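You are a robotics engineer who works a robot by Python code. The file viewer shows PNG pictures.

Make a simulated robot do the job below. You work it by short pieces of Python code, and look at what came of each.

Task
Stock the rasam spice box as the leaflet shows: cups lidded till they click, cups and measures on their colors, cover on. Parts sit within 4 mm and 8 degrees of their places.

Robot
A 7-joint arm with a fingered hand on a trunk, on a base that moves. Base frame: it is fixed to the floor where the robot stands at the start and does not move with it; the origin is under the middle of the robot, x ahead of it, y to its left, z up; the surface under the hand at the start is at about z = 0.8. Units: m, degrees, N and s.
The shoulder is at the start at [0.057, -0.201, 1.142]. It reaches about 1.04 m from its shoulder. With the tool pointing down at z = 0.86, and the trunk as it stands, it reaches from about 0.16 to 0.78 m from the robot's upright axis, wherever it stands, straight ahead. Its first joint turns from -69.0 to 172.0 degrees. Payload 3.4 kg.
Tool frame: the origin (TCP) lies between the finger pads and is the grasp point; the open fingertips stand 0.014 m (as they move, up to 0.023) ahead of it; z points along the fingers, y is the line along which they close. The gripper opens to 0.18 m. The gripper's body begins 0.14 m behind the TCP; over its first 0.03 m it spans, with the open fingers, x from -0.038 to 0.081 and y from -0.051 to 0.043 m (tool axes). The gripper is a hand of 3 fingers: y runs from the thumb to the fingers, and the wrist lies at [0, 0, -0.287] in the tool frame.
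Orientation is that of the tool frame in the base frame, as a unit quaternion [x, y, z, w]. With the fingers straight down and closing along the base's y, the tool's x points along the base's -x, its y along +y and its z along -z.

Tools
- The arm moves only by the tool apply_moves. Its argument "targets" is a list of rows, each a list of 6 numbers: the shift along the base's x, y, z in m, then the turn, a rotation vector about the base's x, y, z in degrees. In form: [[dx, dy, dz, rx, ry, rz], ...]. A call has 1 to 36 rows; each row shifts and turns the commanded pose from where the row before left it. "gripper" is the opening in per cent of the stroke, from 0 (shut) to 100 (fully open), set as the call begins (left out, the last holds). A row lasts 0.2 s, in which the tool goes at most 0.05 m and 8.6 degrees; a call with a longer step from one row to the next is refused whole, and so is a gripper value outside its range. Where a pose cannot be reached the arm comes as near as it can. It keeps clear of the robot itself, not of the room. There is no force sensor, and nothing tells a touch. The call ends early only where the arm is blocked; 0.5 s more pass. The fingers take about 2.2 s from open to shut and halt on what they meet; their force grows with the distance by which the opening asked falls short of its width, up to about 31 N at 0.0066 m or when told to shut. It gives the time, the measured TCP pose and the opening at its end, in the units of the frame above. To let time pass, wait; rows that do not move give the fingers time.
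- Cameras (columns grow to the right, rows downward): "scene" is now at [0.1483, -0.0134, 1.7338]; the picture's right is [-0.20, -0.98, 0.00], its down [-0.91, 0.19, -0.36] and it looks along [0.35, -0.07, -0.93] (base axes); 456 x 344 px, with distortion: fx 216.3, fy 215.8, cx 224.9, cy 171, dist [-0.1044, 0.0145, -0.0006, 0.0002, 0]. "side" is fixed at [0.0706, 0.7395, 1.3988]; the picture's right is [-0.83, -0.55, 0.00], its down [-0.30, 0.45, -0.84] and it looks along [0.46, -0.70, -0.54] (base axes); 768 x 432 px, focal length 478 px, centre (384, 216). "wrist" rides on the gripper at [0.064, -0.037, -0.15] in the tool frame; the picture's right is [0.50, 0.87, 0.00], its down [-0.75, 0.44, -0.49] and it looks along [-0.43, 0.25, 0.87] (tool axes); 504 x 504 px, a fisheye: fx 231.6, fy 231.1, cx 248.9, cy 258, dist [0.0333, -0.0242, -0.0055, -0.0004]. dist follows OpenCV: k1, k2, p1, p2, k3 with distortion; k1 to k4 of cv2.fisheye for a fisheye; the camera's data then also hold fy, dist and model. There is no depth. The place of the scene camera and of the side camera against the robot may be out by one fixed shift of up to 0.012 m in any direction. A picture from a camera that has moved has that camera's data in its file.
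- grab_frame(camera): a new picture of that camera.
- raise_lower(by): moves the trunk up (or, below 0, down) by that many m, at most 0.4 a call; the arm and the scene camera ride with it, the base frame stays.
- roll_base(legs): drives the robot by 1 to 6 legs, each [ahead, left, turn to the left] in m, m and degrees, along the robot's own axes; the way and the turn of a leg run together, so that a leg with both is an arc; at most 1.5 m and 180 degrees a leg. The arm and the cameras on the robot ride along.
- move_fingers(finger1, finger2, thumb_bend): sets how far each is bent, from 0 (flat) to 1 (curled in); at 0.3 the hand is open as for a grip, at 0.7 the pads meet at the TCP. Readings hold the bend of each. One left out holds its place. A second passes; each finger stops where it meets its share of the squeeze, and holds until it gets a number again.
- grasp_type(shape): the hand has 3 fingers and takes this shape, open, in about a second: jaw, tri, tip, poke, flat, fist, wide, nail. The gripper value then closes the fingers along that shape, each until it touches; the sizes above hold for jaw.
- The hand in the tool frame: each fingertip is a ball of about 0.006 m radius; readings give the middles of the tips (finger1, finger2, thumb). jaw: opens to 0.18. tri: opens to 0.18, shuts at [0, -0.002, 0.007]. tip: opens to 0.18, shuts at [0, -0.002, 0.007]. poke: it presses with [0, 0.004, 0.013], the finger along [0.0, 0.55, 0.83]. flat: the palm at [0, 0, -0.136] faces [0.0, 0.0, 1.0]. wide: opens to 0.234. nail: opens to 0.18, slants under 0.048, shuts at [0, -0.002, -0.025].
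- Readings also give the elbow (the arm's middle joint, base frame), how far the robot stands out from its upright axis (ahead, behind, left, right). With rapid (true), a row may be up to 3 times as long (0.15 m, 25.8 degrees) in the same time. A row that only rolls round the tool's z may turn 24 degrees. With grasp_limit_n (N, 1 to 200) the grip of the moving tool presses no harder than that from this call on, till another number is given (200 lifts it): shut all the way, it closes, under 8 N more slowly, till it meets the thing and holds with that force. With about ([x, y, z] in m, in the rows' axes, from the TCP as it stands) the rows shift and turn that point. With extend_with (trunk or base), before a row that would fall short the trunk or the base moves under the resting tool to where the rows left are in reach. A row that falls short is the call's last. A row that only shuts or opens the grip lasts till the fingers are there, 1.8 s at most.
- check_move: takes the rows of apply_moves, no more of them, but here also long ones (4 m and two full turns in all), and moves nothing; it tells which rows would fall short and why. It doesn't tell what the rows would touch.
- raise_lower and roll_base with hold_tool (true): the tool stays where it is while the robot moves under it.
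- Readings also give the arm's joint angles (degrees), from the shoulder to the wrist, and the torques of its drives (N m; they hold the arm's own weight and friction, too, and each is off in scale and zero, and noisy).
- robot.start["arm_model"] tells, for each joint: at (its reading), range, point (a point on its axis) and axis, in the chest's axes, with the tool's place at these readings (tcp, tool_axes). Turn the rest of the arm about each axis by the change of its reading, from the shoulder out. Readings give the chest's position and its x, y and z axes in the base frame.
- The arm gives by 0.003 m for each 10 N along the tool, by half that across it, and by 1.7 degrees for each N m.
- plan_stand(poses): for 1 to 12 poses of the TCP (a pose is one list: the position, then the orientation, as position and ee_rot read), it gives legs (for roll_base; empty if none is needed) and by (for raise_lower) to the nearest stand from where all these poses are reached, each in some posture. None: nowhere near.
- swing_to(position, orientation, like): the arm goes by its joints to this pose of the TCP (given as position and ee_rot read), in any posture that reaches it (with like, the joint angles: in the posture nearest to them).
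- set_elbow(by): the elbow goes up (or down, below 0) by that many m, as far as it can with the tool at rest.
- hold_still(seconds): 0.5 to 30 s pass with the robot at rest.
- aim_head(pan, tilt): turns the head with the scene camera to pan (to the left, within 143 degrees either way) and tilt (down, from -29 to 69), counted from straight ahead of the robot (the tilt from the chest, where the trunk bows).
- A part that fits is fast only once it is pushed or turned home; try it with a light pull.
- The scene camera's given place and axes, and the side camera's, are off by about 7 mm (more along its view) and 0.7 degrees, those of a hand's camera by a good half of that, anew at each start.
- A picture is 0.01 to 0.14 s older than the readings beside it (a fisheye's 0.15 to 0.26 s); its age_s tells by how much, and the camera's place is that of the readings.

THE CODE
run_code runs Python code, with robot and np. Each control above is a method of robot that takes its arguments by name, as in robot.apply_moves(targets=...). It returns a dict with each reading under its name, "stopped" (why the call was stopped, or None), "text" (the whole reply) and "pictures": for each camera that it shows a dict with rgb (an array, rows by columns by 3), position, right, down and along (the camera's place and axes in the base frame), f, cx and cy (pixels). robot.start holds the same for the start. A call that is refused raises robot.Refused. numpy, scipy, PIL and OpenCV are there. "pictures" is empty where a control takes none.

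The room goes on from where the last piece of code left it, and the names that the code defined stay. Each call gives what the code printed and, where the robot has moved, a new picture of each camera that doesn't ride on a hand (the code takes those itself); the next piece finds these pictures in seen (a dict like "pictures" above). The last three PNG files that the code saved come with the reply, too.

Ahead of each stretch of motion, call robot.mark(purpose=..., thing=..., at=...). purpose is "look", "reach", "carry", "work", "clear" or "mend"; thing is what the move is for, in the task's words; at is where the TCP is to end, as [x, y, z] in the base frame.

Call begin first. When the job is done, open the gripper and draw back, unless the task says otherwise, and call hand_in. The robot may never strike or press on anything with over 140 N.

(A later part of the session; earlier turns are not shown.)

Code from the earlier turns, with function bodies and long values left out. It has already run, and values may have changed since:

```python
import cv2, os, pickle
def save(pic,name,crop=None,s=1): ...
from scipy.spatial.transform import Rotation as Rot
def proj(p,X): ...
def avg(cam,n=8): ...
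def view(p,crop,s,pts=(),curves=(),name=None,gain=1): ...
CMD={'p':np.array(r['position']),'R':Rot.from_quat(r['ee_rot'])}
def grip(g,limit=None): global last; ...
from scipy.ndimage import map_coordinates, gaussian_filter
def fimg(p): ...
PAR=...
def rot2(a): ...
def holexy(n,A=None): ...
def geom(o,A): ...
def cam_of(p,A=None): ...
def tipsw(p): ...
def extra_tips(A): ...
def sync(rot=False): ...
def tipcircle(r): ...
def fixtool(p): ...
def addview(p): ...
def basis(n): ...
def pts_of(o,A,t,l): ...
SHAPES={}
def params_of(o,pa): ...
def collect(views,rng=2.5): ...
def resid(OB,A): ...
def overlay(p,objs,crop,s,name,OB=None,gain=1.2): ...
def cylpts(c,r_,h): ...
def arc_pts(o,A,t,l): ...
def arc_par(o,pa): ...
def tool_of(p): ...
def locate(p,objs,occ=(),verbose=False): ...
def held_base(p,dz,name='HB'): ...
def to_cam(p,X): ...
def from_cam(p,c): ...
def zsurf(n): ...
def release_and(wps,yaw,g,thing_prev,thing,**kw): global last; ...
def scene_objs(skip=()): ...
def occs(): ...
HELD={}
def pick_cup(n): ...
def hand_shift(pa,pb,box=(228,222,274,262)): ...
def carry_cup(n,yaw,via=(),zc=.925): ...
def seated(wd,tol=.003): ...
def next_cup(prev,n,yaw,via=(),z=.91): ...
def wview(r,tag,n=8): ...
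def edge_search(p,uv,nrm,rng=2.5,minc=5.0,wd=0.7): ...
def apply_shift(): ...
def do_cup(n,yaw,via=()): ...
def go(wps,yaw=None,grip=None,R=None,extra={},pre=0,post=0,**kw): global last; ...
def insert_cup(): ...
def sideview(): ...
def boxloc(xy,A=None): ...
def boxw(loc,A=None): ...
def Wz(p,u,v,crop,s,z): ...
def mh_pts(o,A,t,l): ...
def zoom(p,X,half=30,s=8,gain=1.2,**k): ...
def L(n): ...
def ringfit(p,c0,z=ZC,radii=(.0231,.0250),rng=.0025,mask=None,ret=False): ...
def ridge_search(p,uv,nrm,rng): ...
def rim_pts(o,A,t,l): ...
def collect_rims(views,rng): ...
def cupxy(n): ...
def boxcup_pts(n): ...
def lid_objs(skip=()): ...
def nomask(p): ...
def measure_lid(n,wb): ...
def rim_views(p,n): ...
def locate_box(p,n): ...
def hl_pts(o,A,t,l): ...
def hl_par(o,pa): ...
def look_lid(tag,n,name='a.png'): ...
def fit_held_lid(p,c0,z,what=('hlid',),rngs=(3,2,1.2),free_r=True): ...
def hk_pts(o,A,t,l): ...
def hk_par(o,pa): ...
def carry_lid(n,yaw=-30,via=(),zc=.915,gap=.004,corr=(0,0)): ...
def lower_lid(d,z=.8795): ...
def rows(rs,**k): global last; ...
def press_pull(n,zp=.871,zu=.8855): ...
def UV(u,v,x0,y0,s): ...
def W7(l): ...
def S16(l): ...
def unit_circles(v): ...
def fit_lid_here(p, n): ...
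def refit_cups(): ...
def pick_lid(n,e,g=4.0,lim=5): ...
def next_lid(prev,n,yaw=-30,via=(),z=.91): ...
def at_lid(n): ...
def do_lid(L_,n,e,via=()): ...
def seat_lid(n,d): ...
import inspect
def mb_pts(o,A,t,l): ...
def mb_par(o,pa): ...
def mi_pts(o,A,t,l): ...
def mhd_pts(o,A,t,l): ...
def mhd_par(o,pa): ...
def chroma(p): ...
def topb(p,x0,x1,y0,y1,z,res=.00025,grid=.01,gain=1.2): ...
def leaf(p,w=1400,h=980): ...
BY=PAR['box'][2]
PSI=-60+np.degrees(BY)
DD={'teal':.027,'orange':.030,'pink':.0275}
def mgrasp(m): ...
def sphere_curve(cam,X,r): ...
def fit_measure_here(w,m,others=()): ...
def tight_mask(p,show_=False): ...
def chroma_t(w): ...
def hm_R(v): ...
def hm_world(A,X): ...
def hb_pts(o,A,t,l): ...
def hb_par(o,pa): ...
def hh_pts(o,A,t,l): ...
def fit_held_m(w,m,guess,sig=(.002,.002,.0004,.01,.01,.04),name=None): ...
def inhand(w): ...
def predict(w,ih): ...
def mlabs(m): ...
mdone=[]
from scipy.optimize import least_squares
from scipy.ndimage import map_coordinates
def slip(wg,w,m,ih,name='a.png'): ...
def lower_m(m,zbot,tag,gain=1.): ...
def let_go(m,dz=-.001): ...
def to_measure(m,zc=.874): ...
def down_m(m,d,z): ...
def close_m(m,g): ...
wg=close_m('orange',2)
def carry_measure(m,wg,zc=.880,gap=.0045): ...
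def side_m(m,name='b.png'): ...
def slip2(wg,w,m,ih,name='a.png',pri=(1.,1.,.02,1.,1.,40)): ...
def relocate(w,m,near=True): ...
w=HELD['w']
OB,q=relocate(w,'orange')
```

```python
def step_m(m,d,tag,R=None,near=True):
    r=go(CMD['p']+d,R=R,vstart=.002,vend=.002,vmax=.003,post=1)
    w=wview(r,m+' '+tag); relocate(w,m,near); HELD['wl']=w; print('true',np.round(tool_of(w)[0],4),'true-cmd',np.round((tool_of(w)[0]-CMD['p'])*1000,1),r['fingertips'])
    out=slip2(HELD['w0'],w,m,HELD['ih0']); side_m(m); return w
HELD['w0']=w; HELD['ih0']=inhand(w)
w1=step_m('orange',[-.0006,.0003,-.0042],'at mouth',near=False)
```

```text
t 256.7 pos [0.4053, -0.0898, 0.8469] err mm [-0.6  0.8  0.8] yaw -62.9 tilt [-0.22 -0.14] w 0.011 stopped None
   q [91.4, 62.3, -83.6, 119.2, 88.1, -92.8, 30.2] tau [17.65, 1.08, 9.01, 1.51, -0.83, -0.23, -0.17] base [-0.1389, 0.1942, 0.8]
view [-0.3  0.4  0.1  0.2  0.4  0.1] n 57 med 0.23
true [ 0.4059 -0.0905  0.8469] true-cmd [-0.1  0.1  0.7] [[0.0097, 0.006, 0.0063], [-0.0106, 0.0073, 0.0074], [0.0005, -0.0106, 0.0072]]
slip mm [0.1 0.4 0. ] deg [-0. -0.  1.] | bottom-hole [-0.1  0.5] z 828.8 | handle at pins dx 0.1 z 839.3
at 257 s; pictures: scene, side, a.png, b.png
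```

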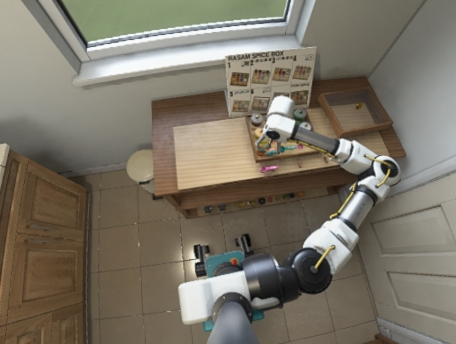

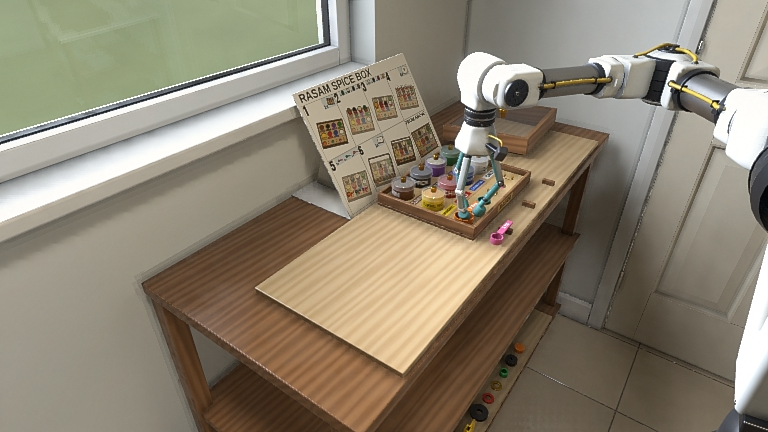

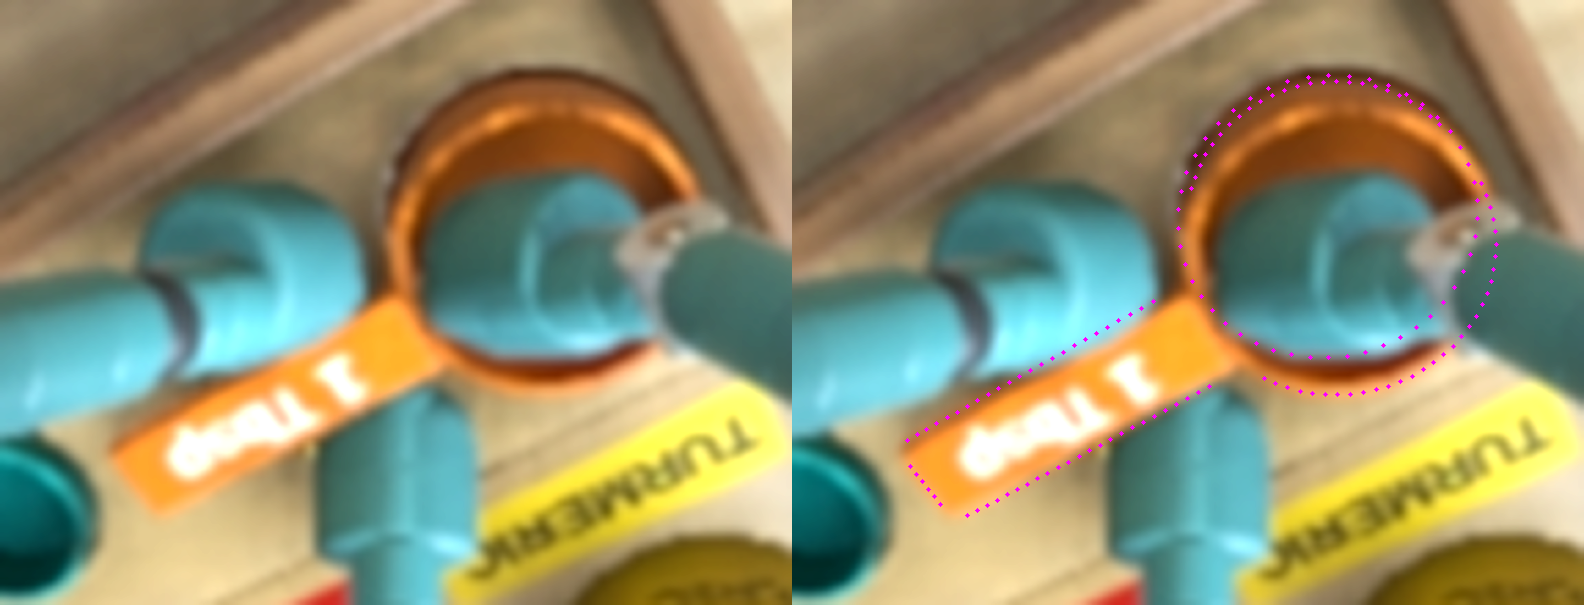

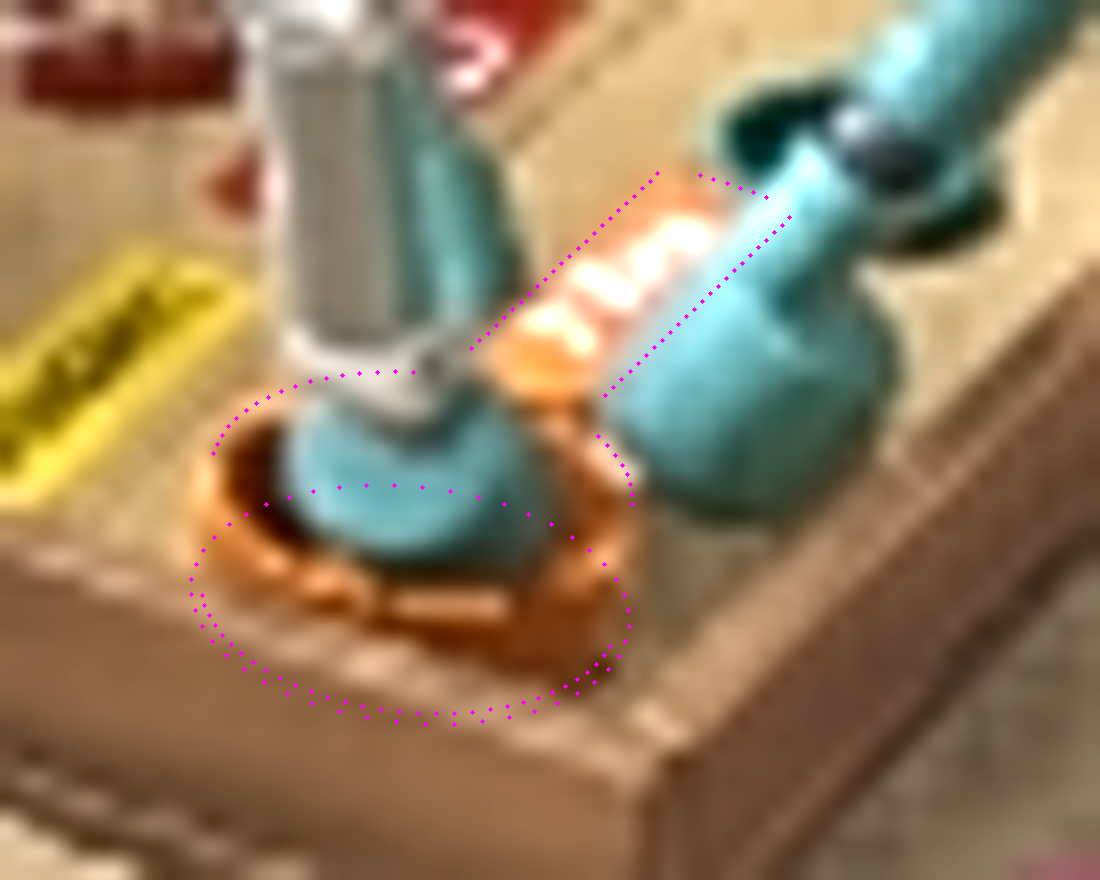

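```python
w2=step_m('orange',[0,-.0002,-.0050],'in',near=False)
```

```text
t 257.9 pos [0.4043, -0.0893, 0.844] err mm [-1.6  1.5  2.9] yaw -62.9 tilt [-0.18 -0.29] w 0.0104 stopped None
   q [91.0, 62.3, -83.7, 119.1, 87.7, -92.5, 30.1] tau [17.1, 0.97, 8.1, 0.74, -0.95, -0.09, -0.23] base [-0.1389, 0.1942, 0.8]
view [-0.1 -0.1  0.5 -0.3  0.  -0.2] n 62 med 0.19
true [ 0.4053 -0.0908  0.8426] true-cmd [-0.7 -0.   1.4] [[0.0091, 0.0051, 0.0067], [-0.0106, 0.0073, 0.0074], [0.0005, -0.0106, 0.0072]]
slip mm [0.1 0.3 0. ] deg [-0.  -0.   0.8] | bottom-hole [-0.6  0. ] z 824.5 | handle at pins dx -0.5 z 835.0
at 258 s; pictures: scene, side, a.png, b.png
```

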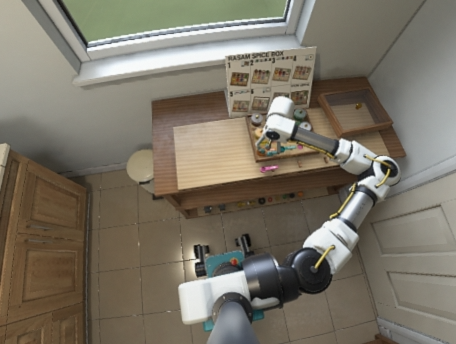

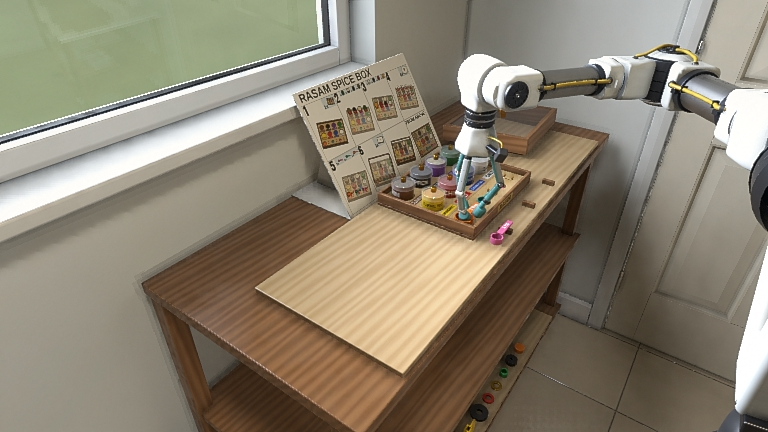

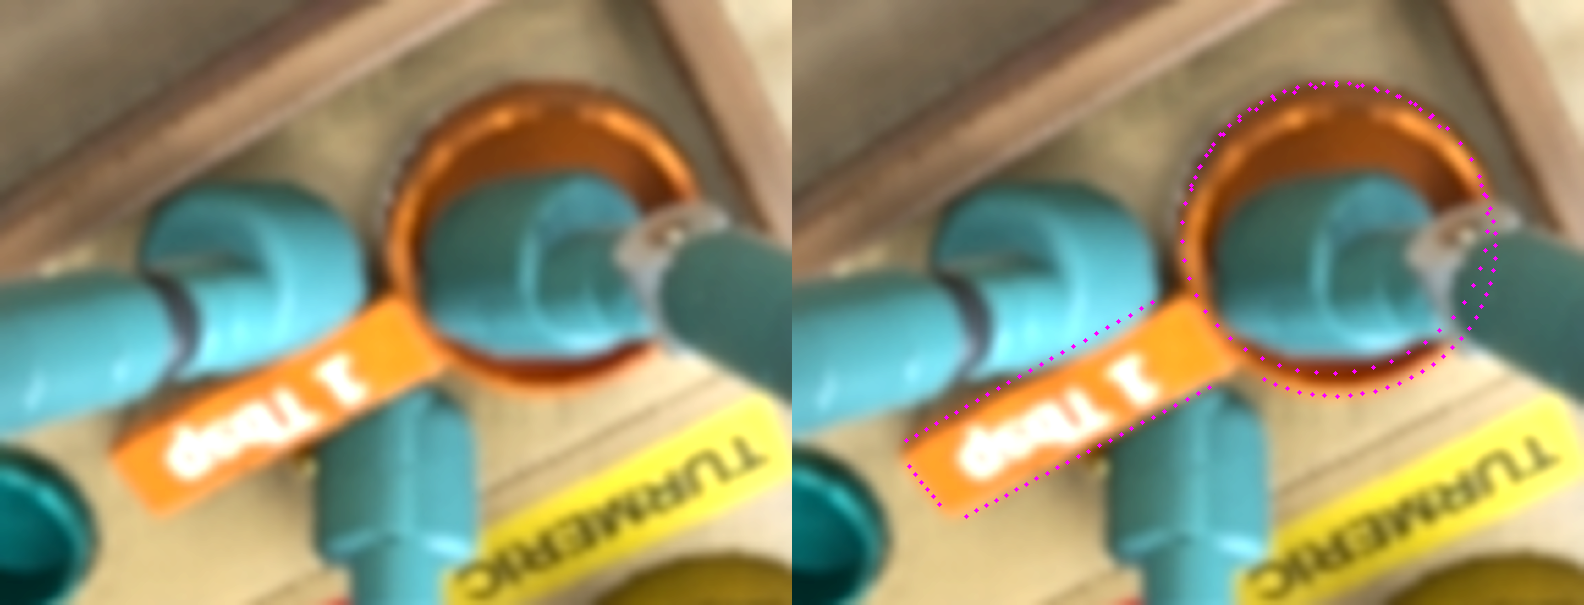

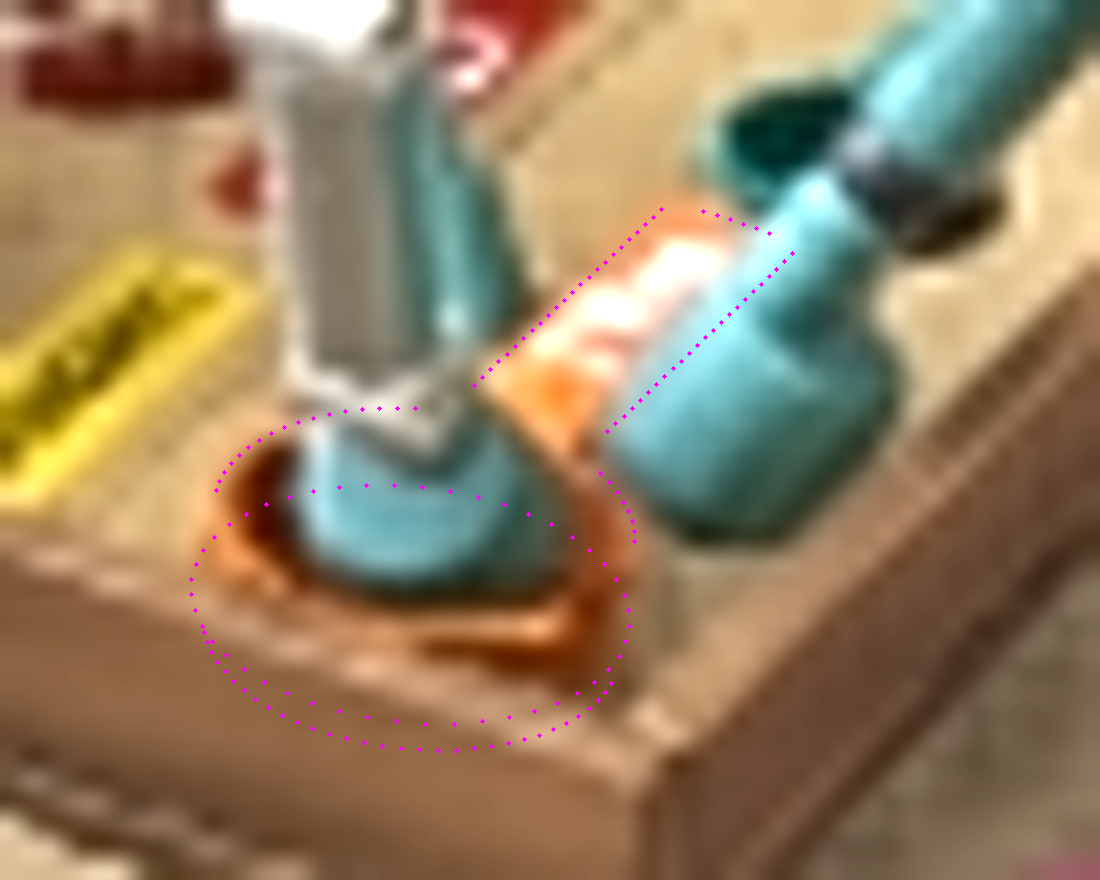

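```python
wl=let_go('orange',-.001)
```

```text
t 258.3 pos [0.4045, -0.0893, 0.8437] err mm [-1.4  1.5  3.6] yaw -62.9 tilt [-0.18 -0.29] w 0.0116 stopped None
   q [91.0, 62.3, -83.8, 119.1, 87.6, -92.5, 30.1] tau [16.29, 1.85, 7.24, 1.18, -0.73, 0.23, -0.18] base [-0.1389, 0.1942, 0.8]
t 260.0 pos [0.4052, -0.0891, 0.843] err mm [-0.7  1.7  2.9] yaw -62.9 tilt [-0.18 -0.29] w 0.0291 stopped None
   q [90.8, 62.3, -83.8, 119.1, 87.5, -92.4, 30.1] tau [17.26, 2.35, 7.56, 1.76, -0.59, -0.19, -0.28] base [-0.1389, 0.1942, 0.8]
   tips [[0.0113, 0.0066, 0.0043], [-0.0154, 0.0088, 0.0045], [0.0001, -0.017, 0.0048]]
view [ 0.9  0.6  0.   0.6 -0.8  0.6] n 53 med 0.18
at 260 s; pictures: scene, side, a.png, b.png
```

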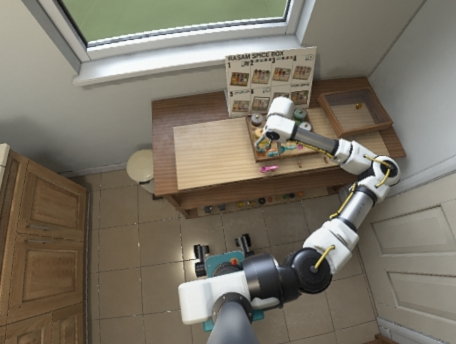

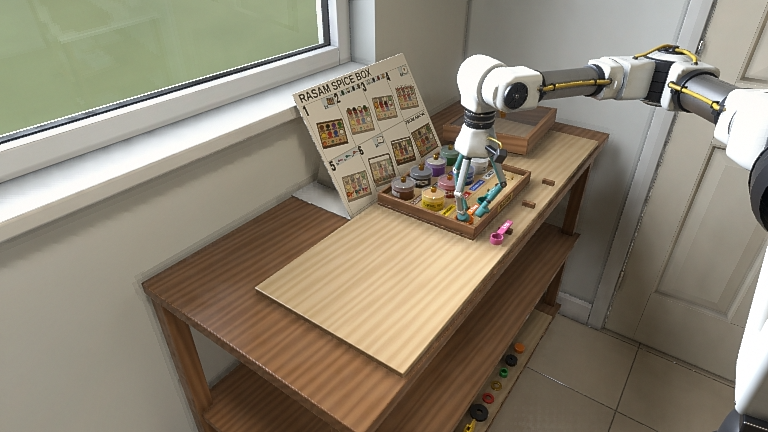

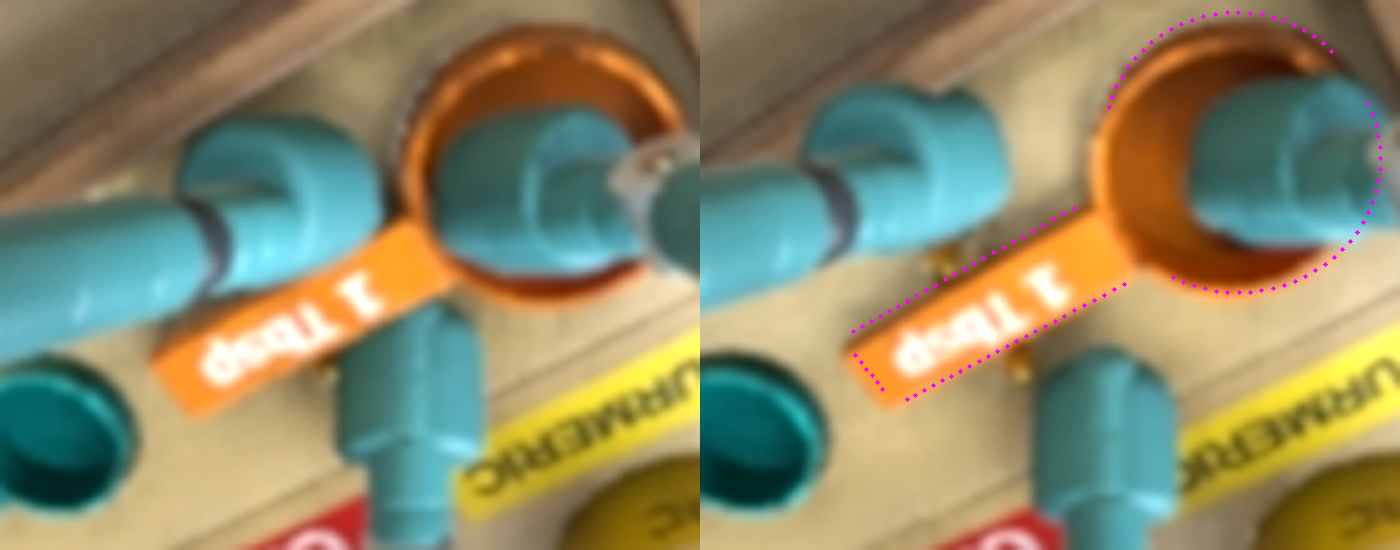

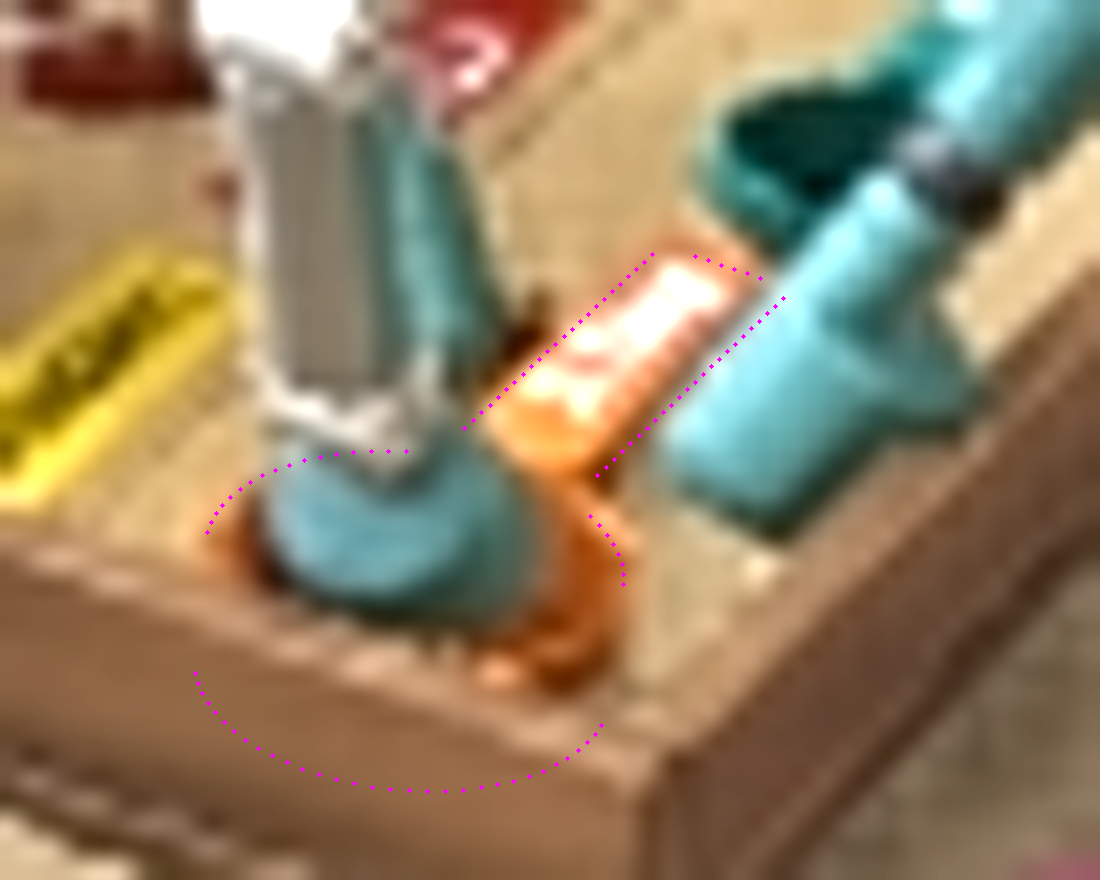

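```python
mdone.append('orange'); DD['pink']=.0255
def to_measure(m,zc=.874,g=None):
    p=CMD['p']; PAR['m_'+m][2]=BY; c=mgrasp(m)
    robot.mark(purpose='reach',thing=m+' measure',at=[float(c[0]),float(c[1]),.832])
    r=go([[p[0],p[1],zc],[c[0],c[1],zc],[c[0]+.0007,c[1],.846]],yaw=PSI,grip=g,vend=.003,vstart=.007,acc=.009,rot_span=(.2,.75),blend=.016,post=1)
    w=wview(r,'hover '+m); relocate(w,m,False); w['mask2']=tight_mask(w)[0]; print('true-cmd',np.round((tool_of(w)[0]-CMD['p'])*1000,1),r['fingertips'])
    e=fit_measure_here(w,m); return w,e
wa,e=to_measure('pink',g=13.5)
PAR['HM']=np.r_[boxw(PAR['mh_orange'][:2]),.8325,0,0,BY]; s_=avg('side',16)
overlay(s_,[('hbowl','orange'),('hhand','orange')],(440,185,520,250),14,'b.png'); view(cam_of(wa),(60,60,460,400),3,name='c.png',gain=1.1)
```

```text
t 262.0 pos [0.3251, -0.0704, 0.8477] err mm [-0.6  2.5  1.7] yaw -62.4 tilt [-0.02 -0.26] w 0.0249 stopped None
   q [90.0, 68.9, -83.1, 134.9, 88.1, -92.4, 38.8] tau [15.29, 2.18, 7.47, 0.64, -0.76, -0.13, -0.33] base [-0.1389, 0.1942, 0.8]
view [-0.   1.4 -0.5  1.7  0.2  0.1] n 68 med 0.22
true-cmd [-0.5  0.9  1.3] [[0.0154, 0.0089, 0.0066], [-0.0162, 0.009, 0.0073], [0.0003, -0.0182, 0.0072]]
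m_pink [325.4 -55.2 -37.9] +- [0.2 0.2 3.8]
median |res| 0.125
moved by [-0.2 -0.3 -2.5]
tool-grasp [5.000e-01 1.200e+00 8.473e+02]
at 262 s; pictures: scene, side, a.png, b.png, c.png
```

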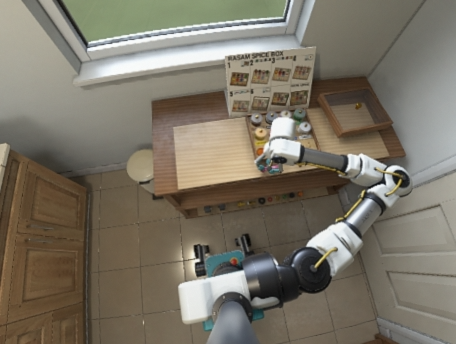

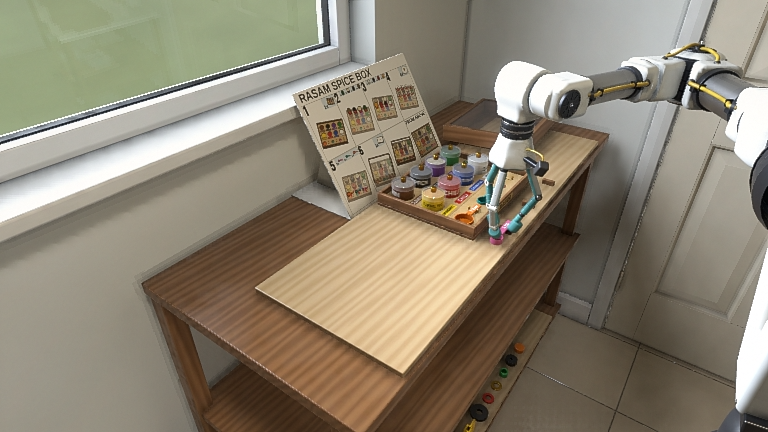

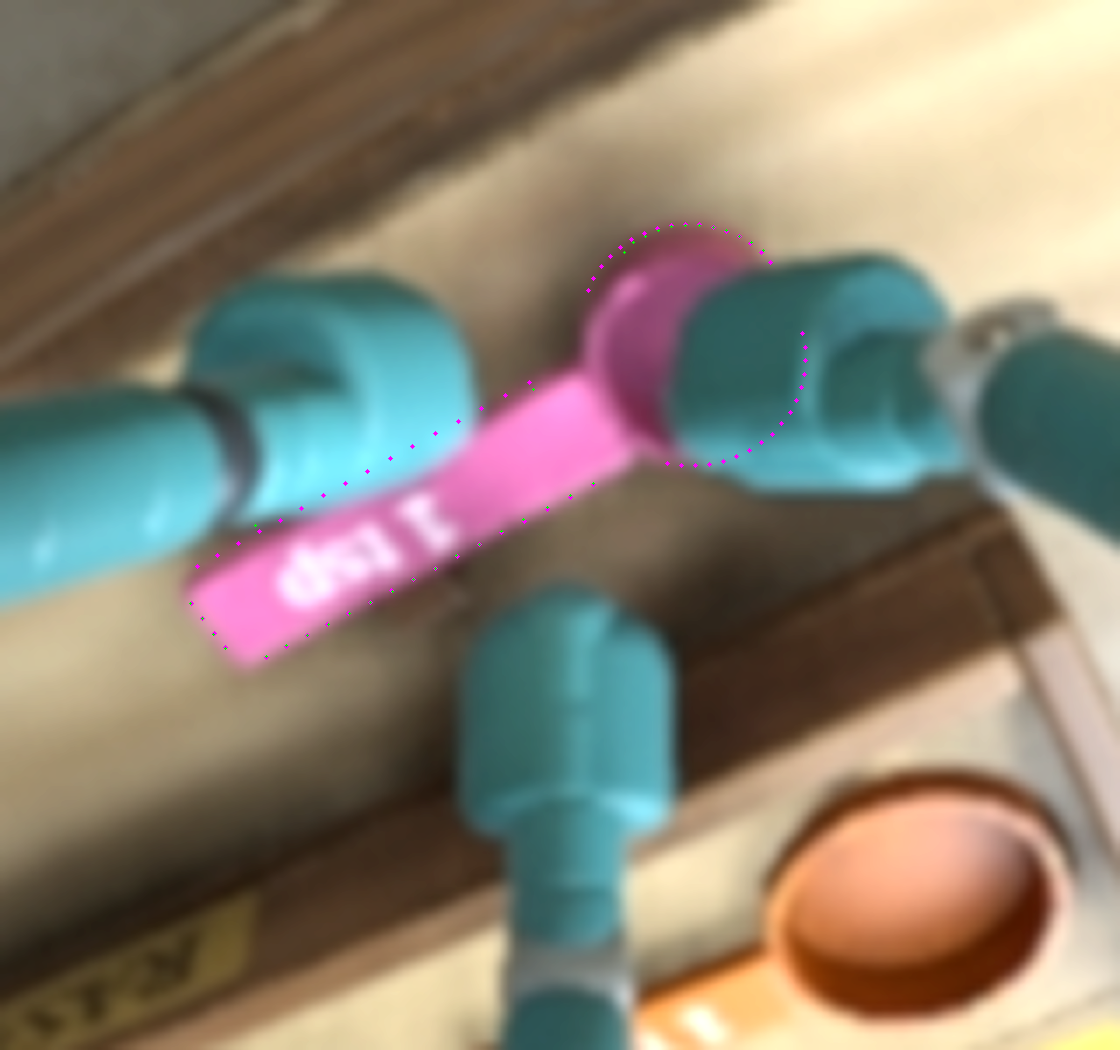

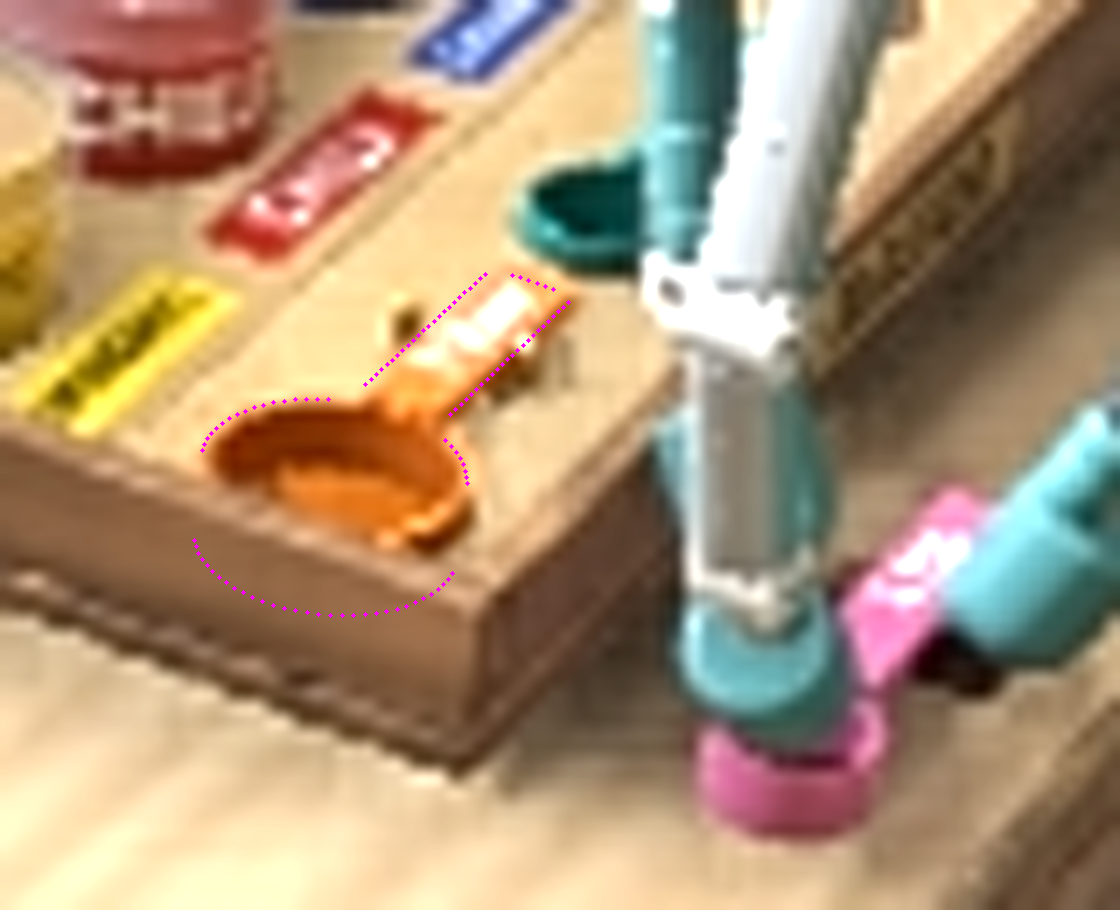

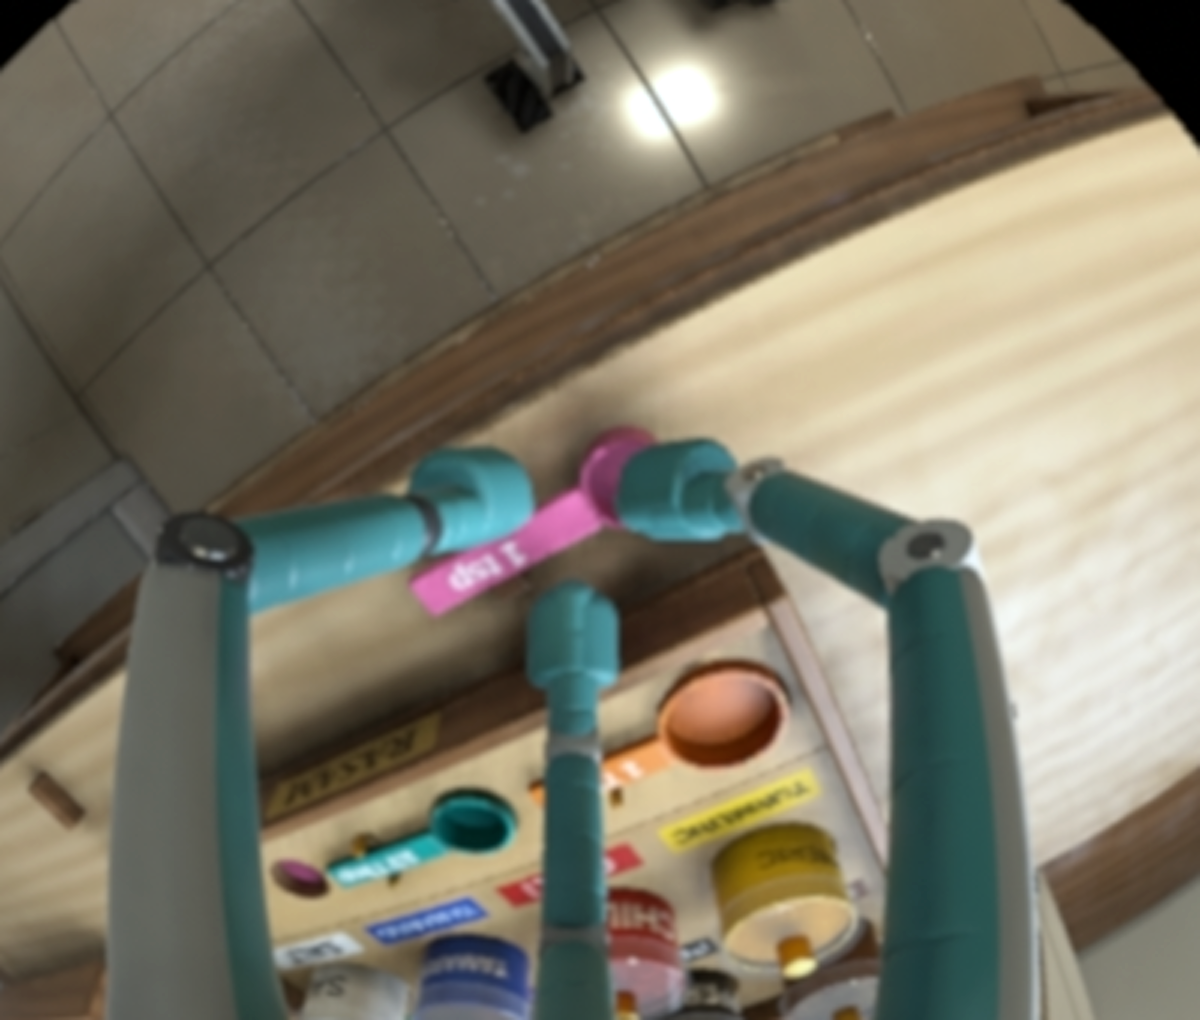

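```python
def down_m(m,d,z):
    tgt=np.r_[CMD['p'][:2]+d,z]; r=go(tgt,vstart=.005,vend=.003,vmax=.006,post=1)
    w=wview(r,'at '+m); relocate(w,m,False); w['mask2']=tight_mask(w)[0]; print('tool',np.round(tool_of(w)[0],4),np.round(w['tp'],4),r['fingertips'])
    return w,fit_measure_here(w,m)
wb,e=down_m('pink',[-.0002,-.0013],.8310)
```

```text
t 263.2 pos [0.3235, -0.0715, 0.8336] err mm [-2.   2.7  2.6] yaw -62.4 tilt [-0.02 -0.26] w 0.0249 stopped None
   q [88.3, 69.1, -83.9, 134.7, 86.1, -91.0, 38.4] tau [14.5, 3.37, 7.4, 1.24, -0.76, -0.21, -0.27] base [-0.1389, 0.1942, 0.8]
view [ 0.5  1.  -0.3  1.2 -0.4  0.5] n 53 med 0.19
tool [ 0.3257 -0.0736  0.8333] [ 0.3246 -0.0736  0.8325] [[0.0154, 0.0089, 0.0066], [-0.0162, 0.009, 0.0073], [0.0003, -0.0182, 0.0072]]
m_pink [325.3 -55.5 -37.9] +- [0.2 0.2 3.5]
median |res| 0.112
moved by [-0.1 -0.3 -0. ]
tool-grasp [ 1.000e+00 -1.000e-01  8.333e+02]
at 263 s; pictures: scene, side, a.png
```

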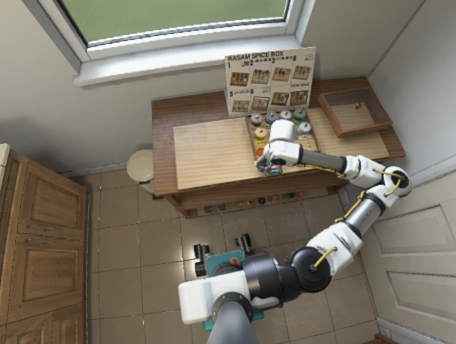

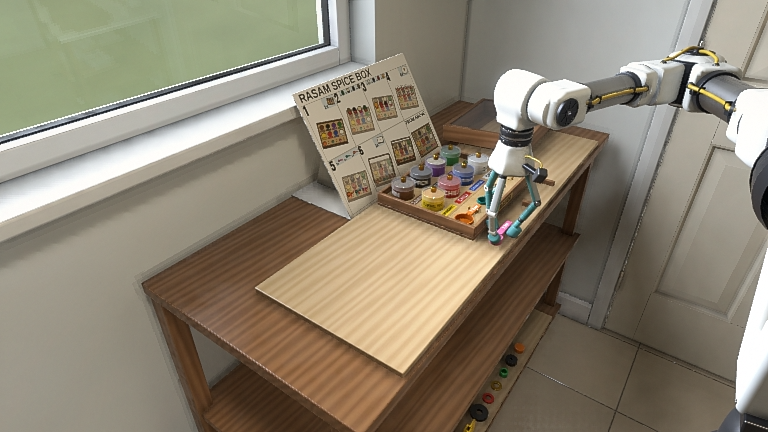

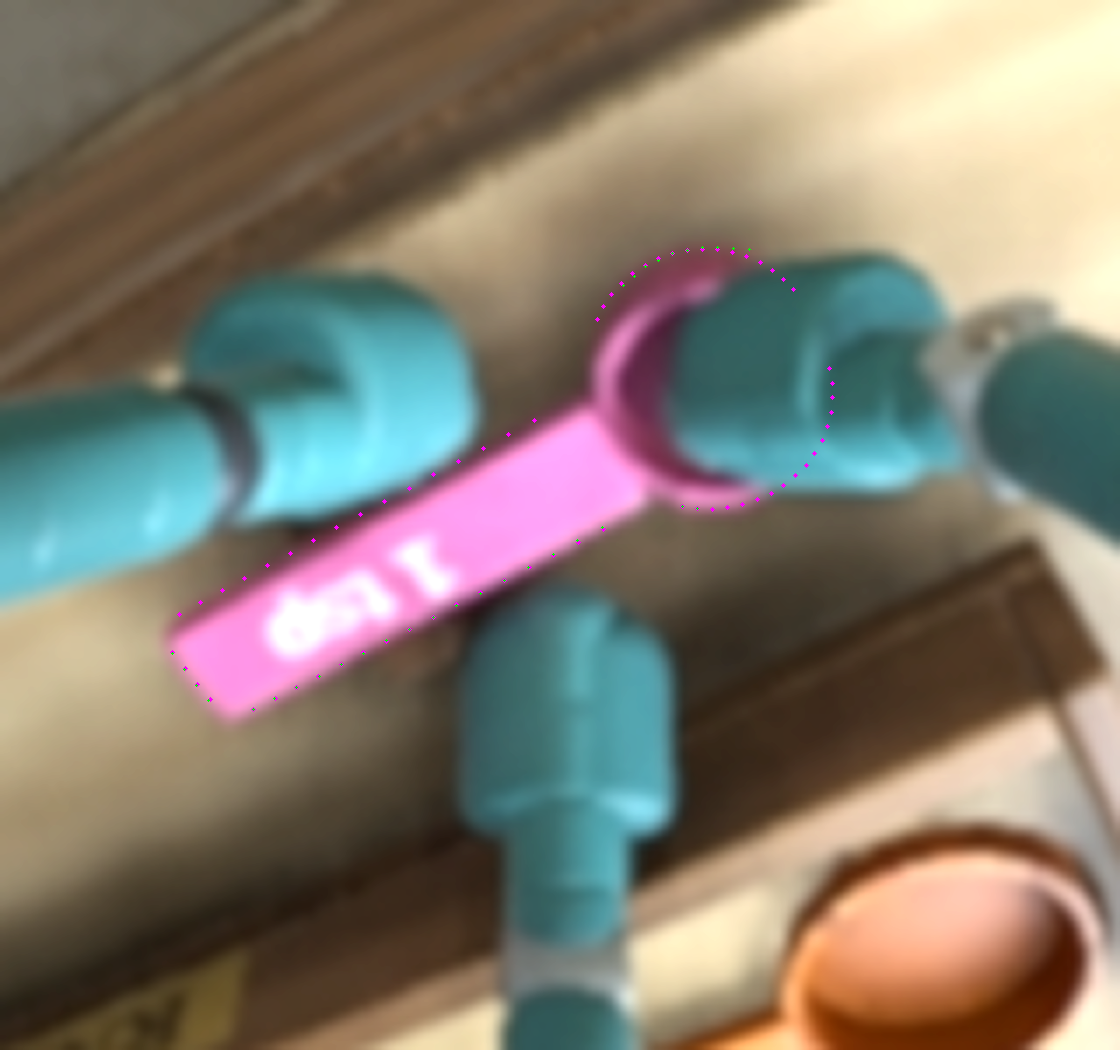

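```python
def close_m(m,g):
    r=grip(g,5); w=wview(r,'grip '+m); relocate(w,m,False); P_,R_=tool_of(w)
    print('tool',np.round(P_,4),[np.round(boxloc((P_+R_@t)[:2])*1000,1) for t in w['tips']],np.round(np.hypot(*w['tips'][:,:2].T)*1000,1))
    v=PAR['m_'+m]; fit_held_m(w,m,[v[0],v[1],PAR['mg'][0],0,0,v[2]],name='a.png'); return w
wg=close_m('pink',3)
```

```text
t 264.3 pos [0.3234, -0.0716, 0.8336] err mm [-2.1  2.6  2.6] yaw -62.4 tilt [-0.02 -0.26] w 0.0139 stopped None
   q [88.3, 69.2, -83.9, 134.8, 86.0, -91.0, 38.4] tau [15.23, 2.81, 7.45, 0.86, -0.76, -0.23, -0.22] base [-0.1389, 0.1942, 0.8]
   tips [[0.008, 0.0043, 0.0057], [-0.0116, 0.0066, 0.0073], [-0.0004, -0.0114, 0.0069]]
view [ 0.2 -0.1  0.3 -0.5 -0.4 -0.2] n 54 med 0.11
tool [ 0.3247 -0.0733  0.8321] [array([-207.5,  120.5]), array([-195.8,  104.6]), array([-217. ,  105.4])] [ 9.1 13.3 11.4]
  held: box xy [-207.1  127.3] z 825.5 pitch/roll/yaw-box [-0.5  0.   0.2] n 40 med 0.10
at 264 s; pictures: scene, side, a.png
```

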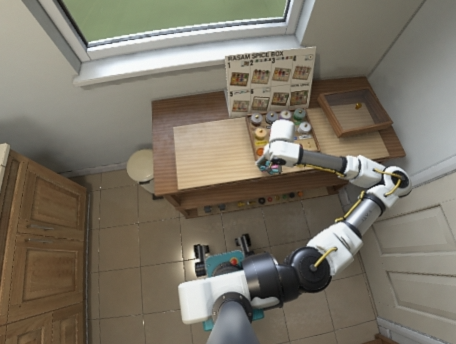

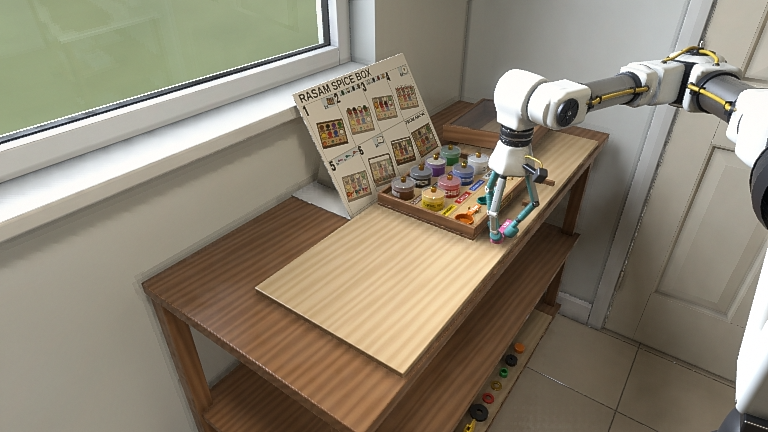

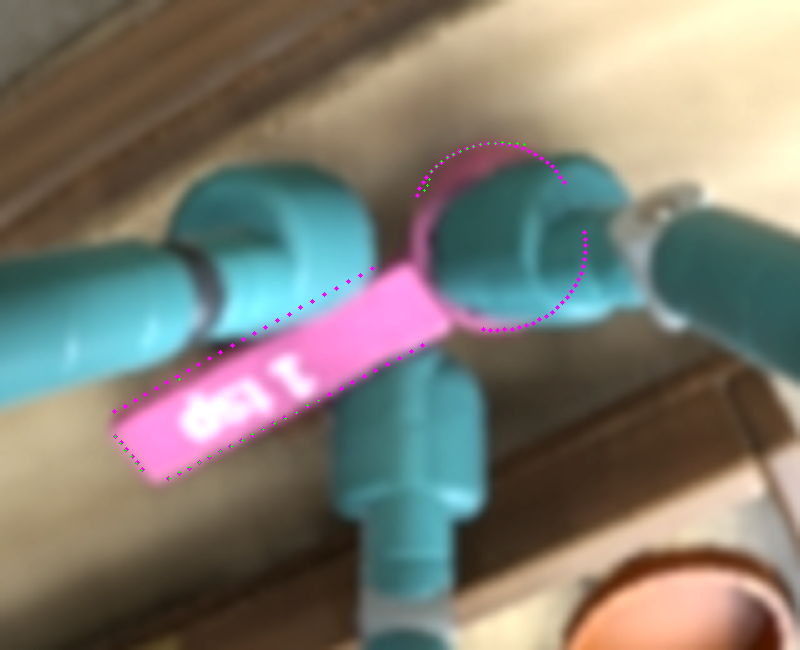

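```python
def carry_measure(m,wg,zc=.880,gap=.004):
    v=PAR['HM'].copy(); fit_held_m(wg,m,v); ih=inhand(wg); HELD['ih']=ih; HELD['wg']=wg; HELD['m']=m
    P,R=tool_of(wg); hv=PAR['HM'].copy(); dyaw=BY-hv[5]; off=rot2(dyaw)@(hv[:2]-P[:2]); c=boxw(PAR['mh_'+m][:2])-off; HELD['dz']=P[2]-(hv[2]-(PAR['mg'][0]-PAR['zb'][0]))
    print('TCP above bowl bottom %.1f'%(HELD['dz']*1000),'dyaw %.1f'%np.degrees(dyaw))
    p=CMD['p']; robot.mark(purpose='carry',thing=m+' measure',at=[float(c[0]),float(c[1]),.842])
    r=go([[p[0],p[1],zc],[c[0],c[1],zc],[c[0]+.0003,c[1],.8278+gap+HELD['dz']]],R=Rot.from_euler('z',dyaw)*CMD['R'],vstart=.006,vend=.003,acc=.008,blend=.016,rot_span=(.2,.8),post=1)
    w=wview(r,m+' over hole'); OB,q=relocate(w,m); HELD['w']=w; print('true-cmd',np.round((tool_of(w)[0]-CMD['p'])*1000,1),r['fingertips'])
    overlay(q,mlabs(m)+[('mnear',m)],(100,150,400,400),4,'c.png',OB)
    slip2(wg,w,m,ih); side_m(m); HELD['w0']=w; HELD['ih0']=inhand(w)
carry_measure('pink',wg)
```

```text
held: box xy [-207.2  127.5] z 825.6 pitch/roll/yaw-box [-0.8  0.1  0. ] n 41 med 0.11
TCP above bowl bottom 19.7 dyaw -0.0
t 267.1 pos [0.4008, -0.2704, 0.8542] err mm [0.4 1.  2.7] yaw -62.4 tilt [-0.4  -0.43] w 0.014 stopped None
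   q [90.7, 76.2, -82.4, 108.0, 88.6, -92.4, 4.7] tau [15.87, 2.18, 8.62, 0.96, -0.91, -0.18, -0.17] base [-0.1389, 0.1942, 0.8]
view [-0.4 -0.6  0.3 -0.4  0.2  1. ] n 105 med 0.12
true-cmd [-1.3 -0.1  1.9] [[0.008, 0.0043, 0.0057], [-0.011, 0.0056, 0.0068], [-0.0004, -0.0114, 0.0069]]
slip mm [ 0.3 -0.1 -0. ] deg [ 0.  -0.  -0.7] | bottom-hole [-0.5 -0.5] z 833.7 | handle at pins dx -0.9 z 844.7
at 267 s; pictures: scene, side, c.png, a.png, b.png
```

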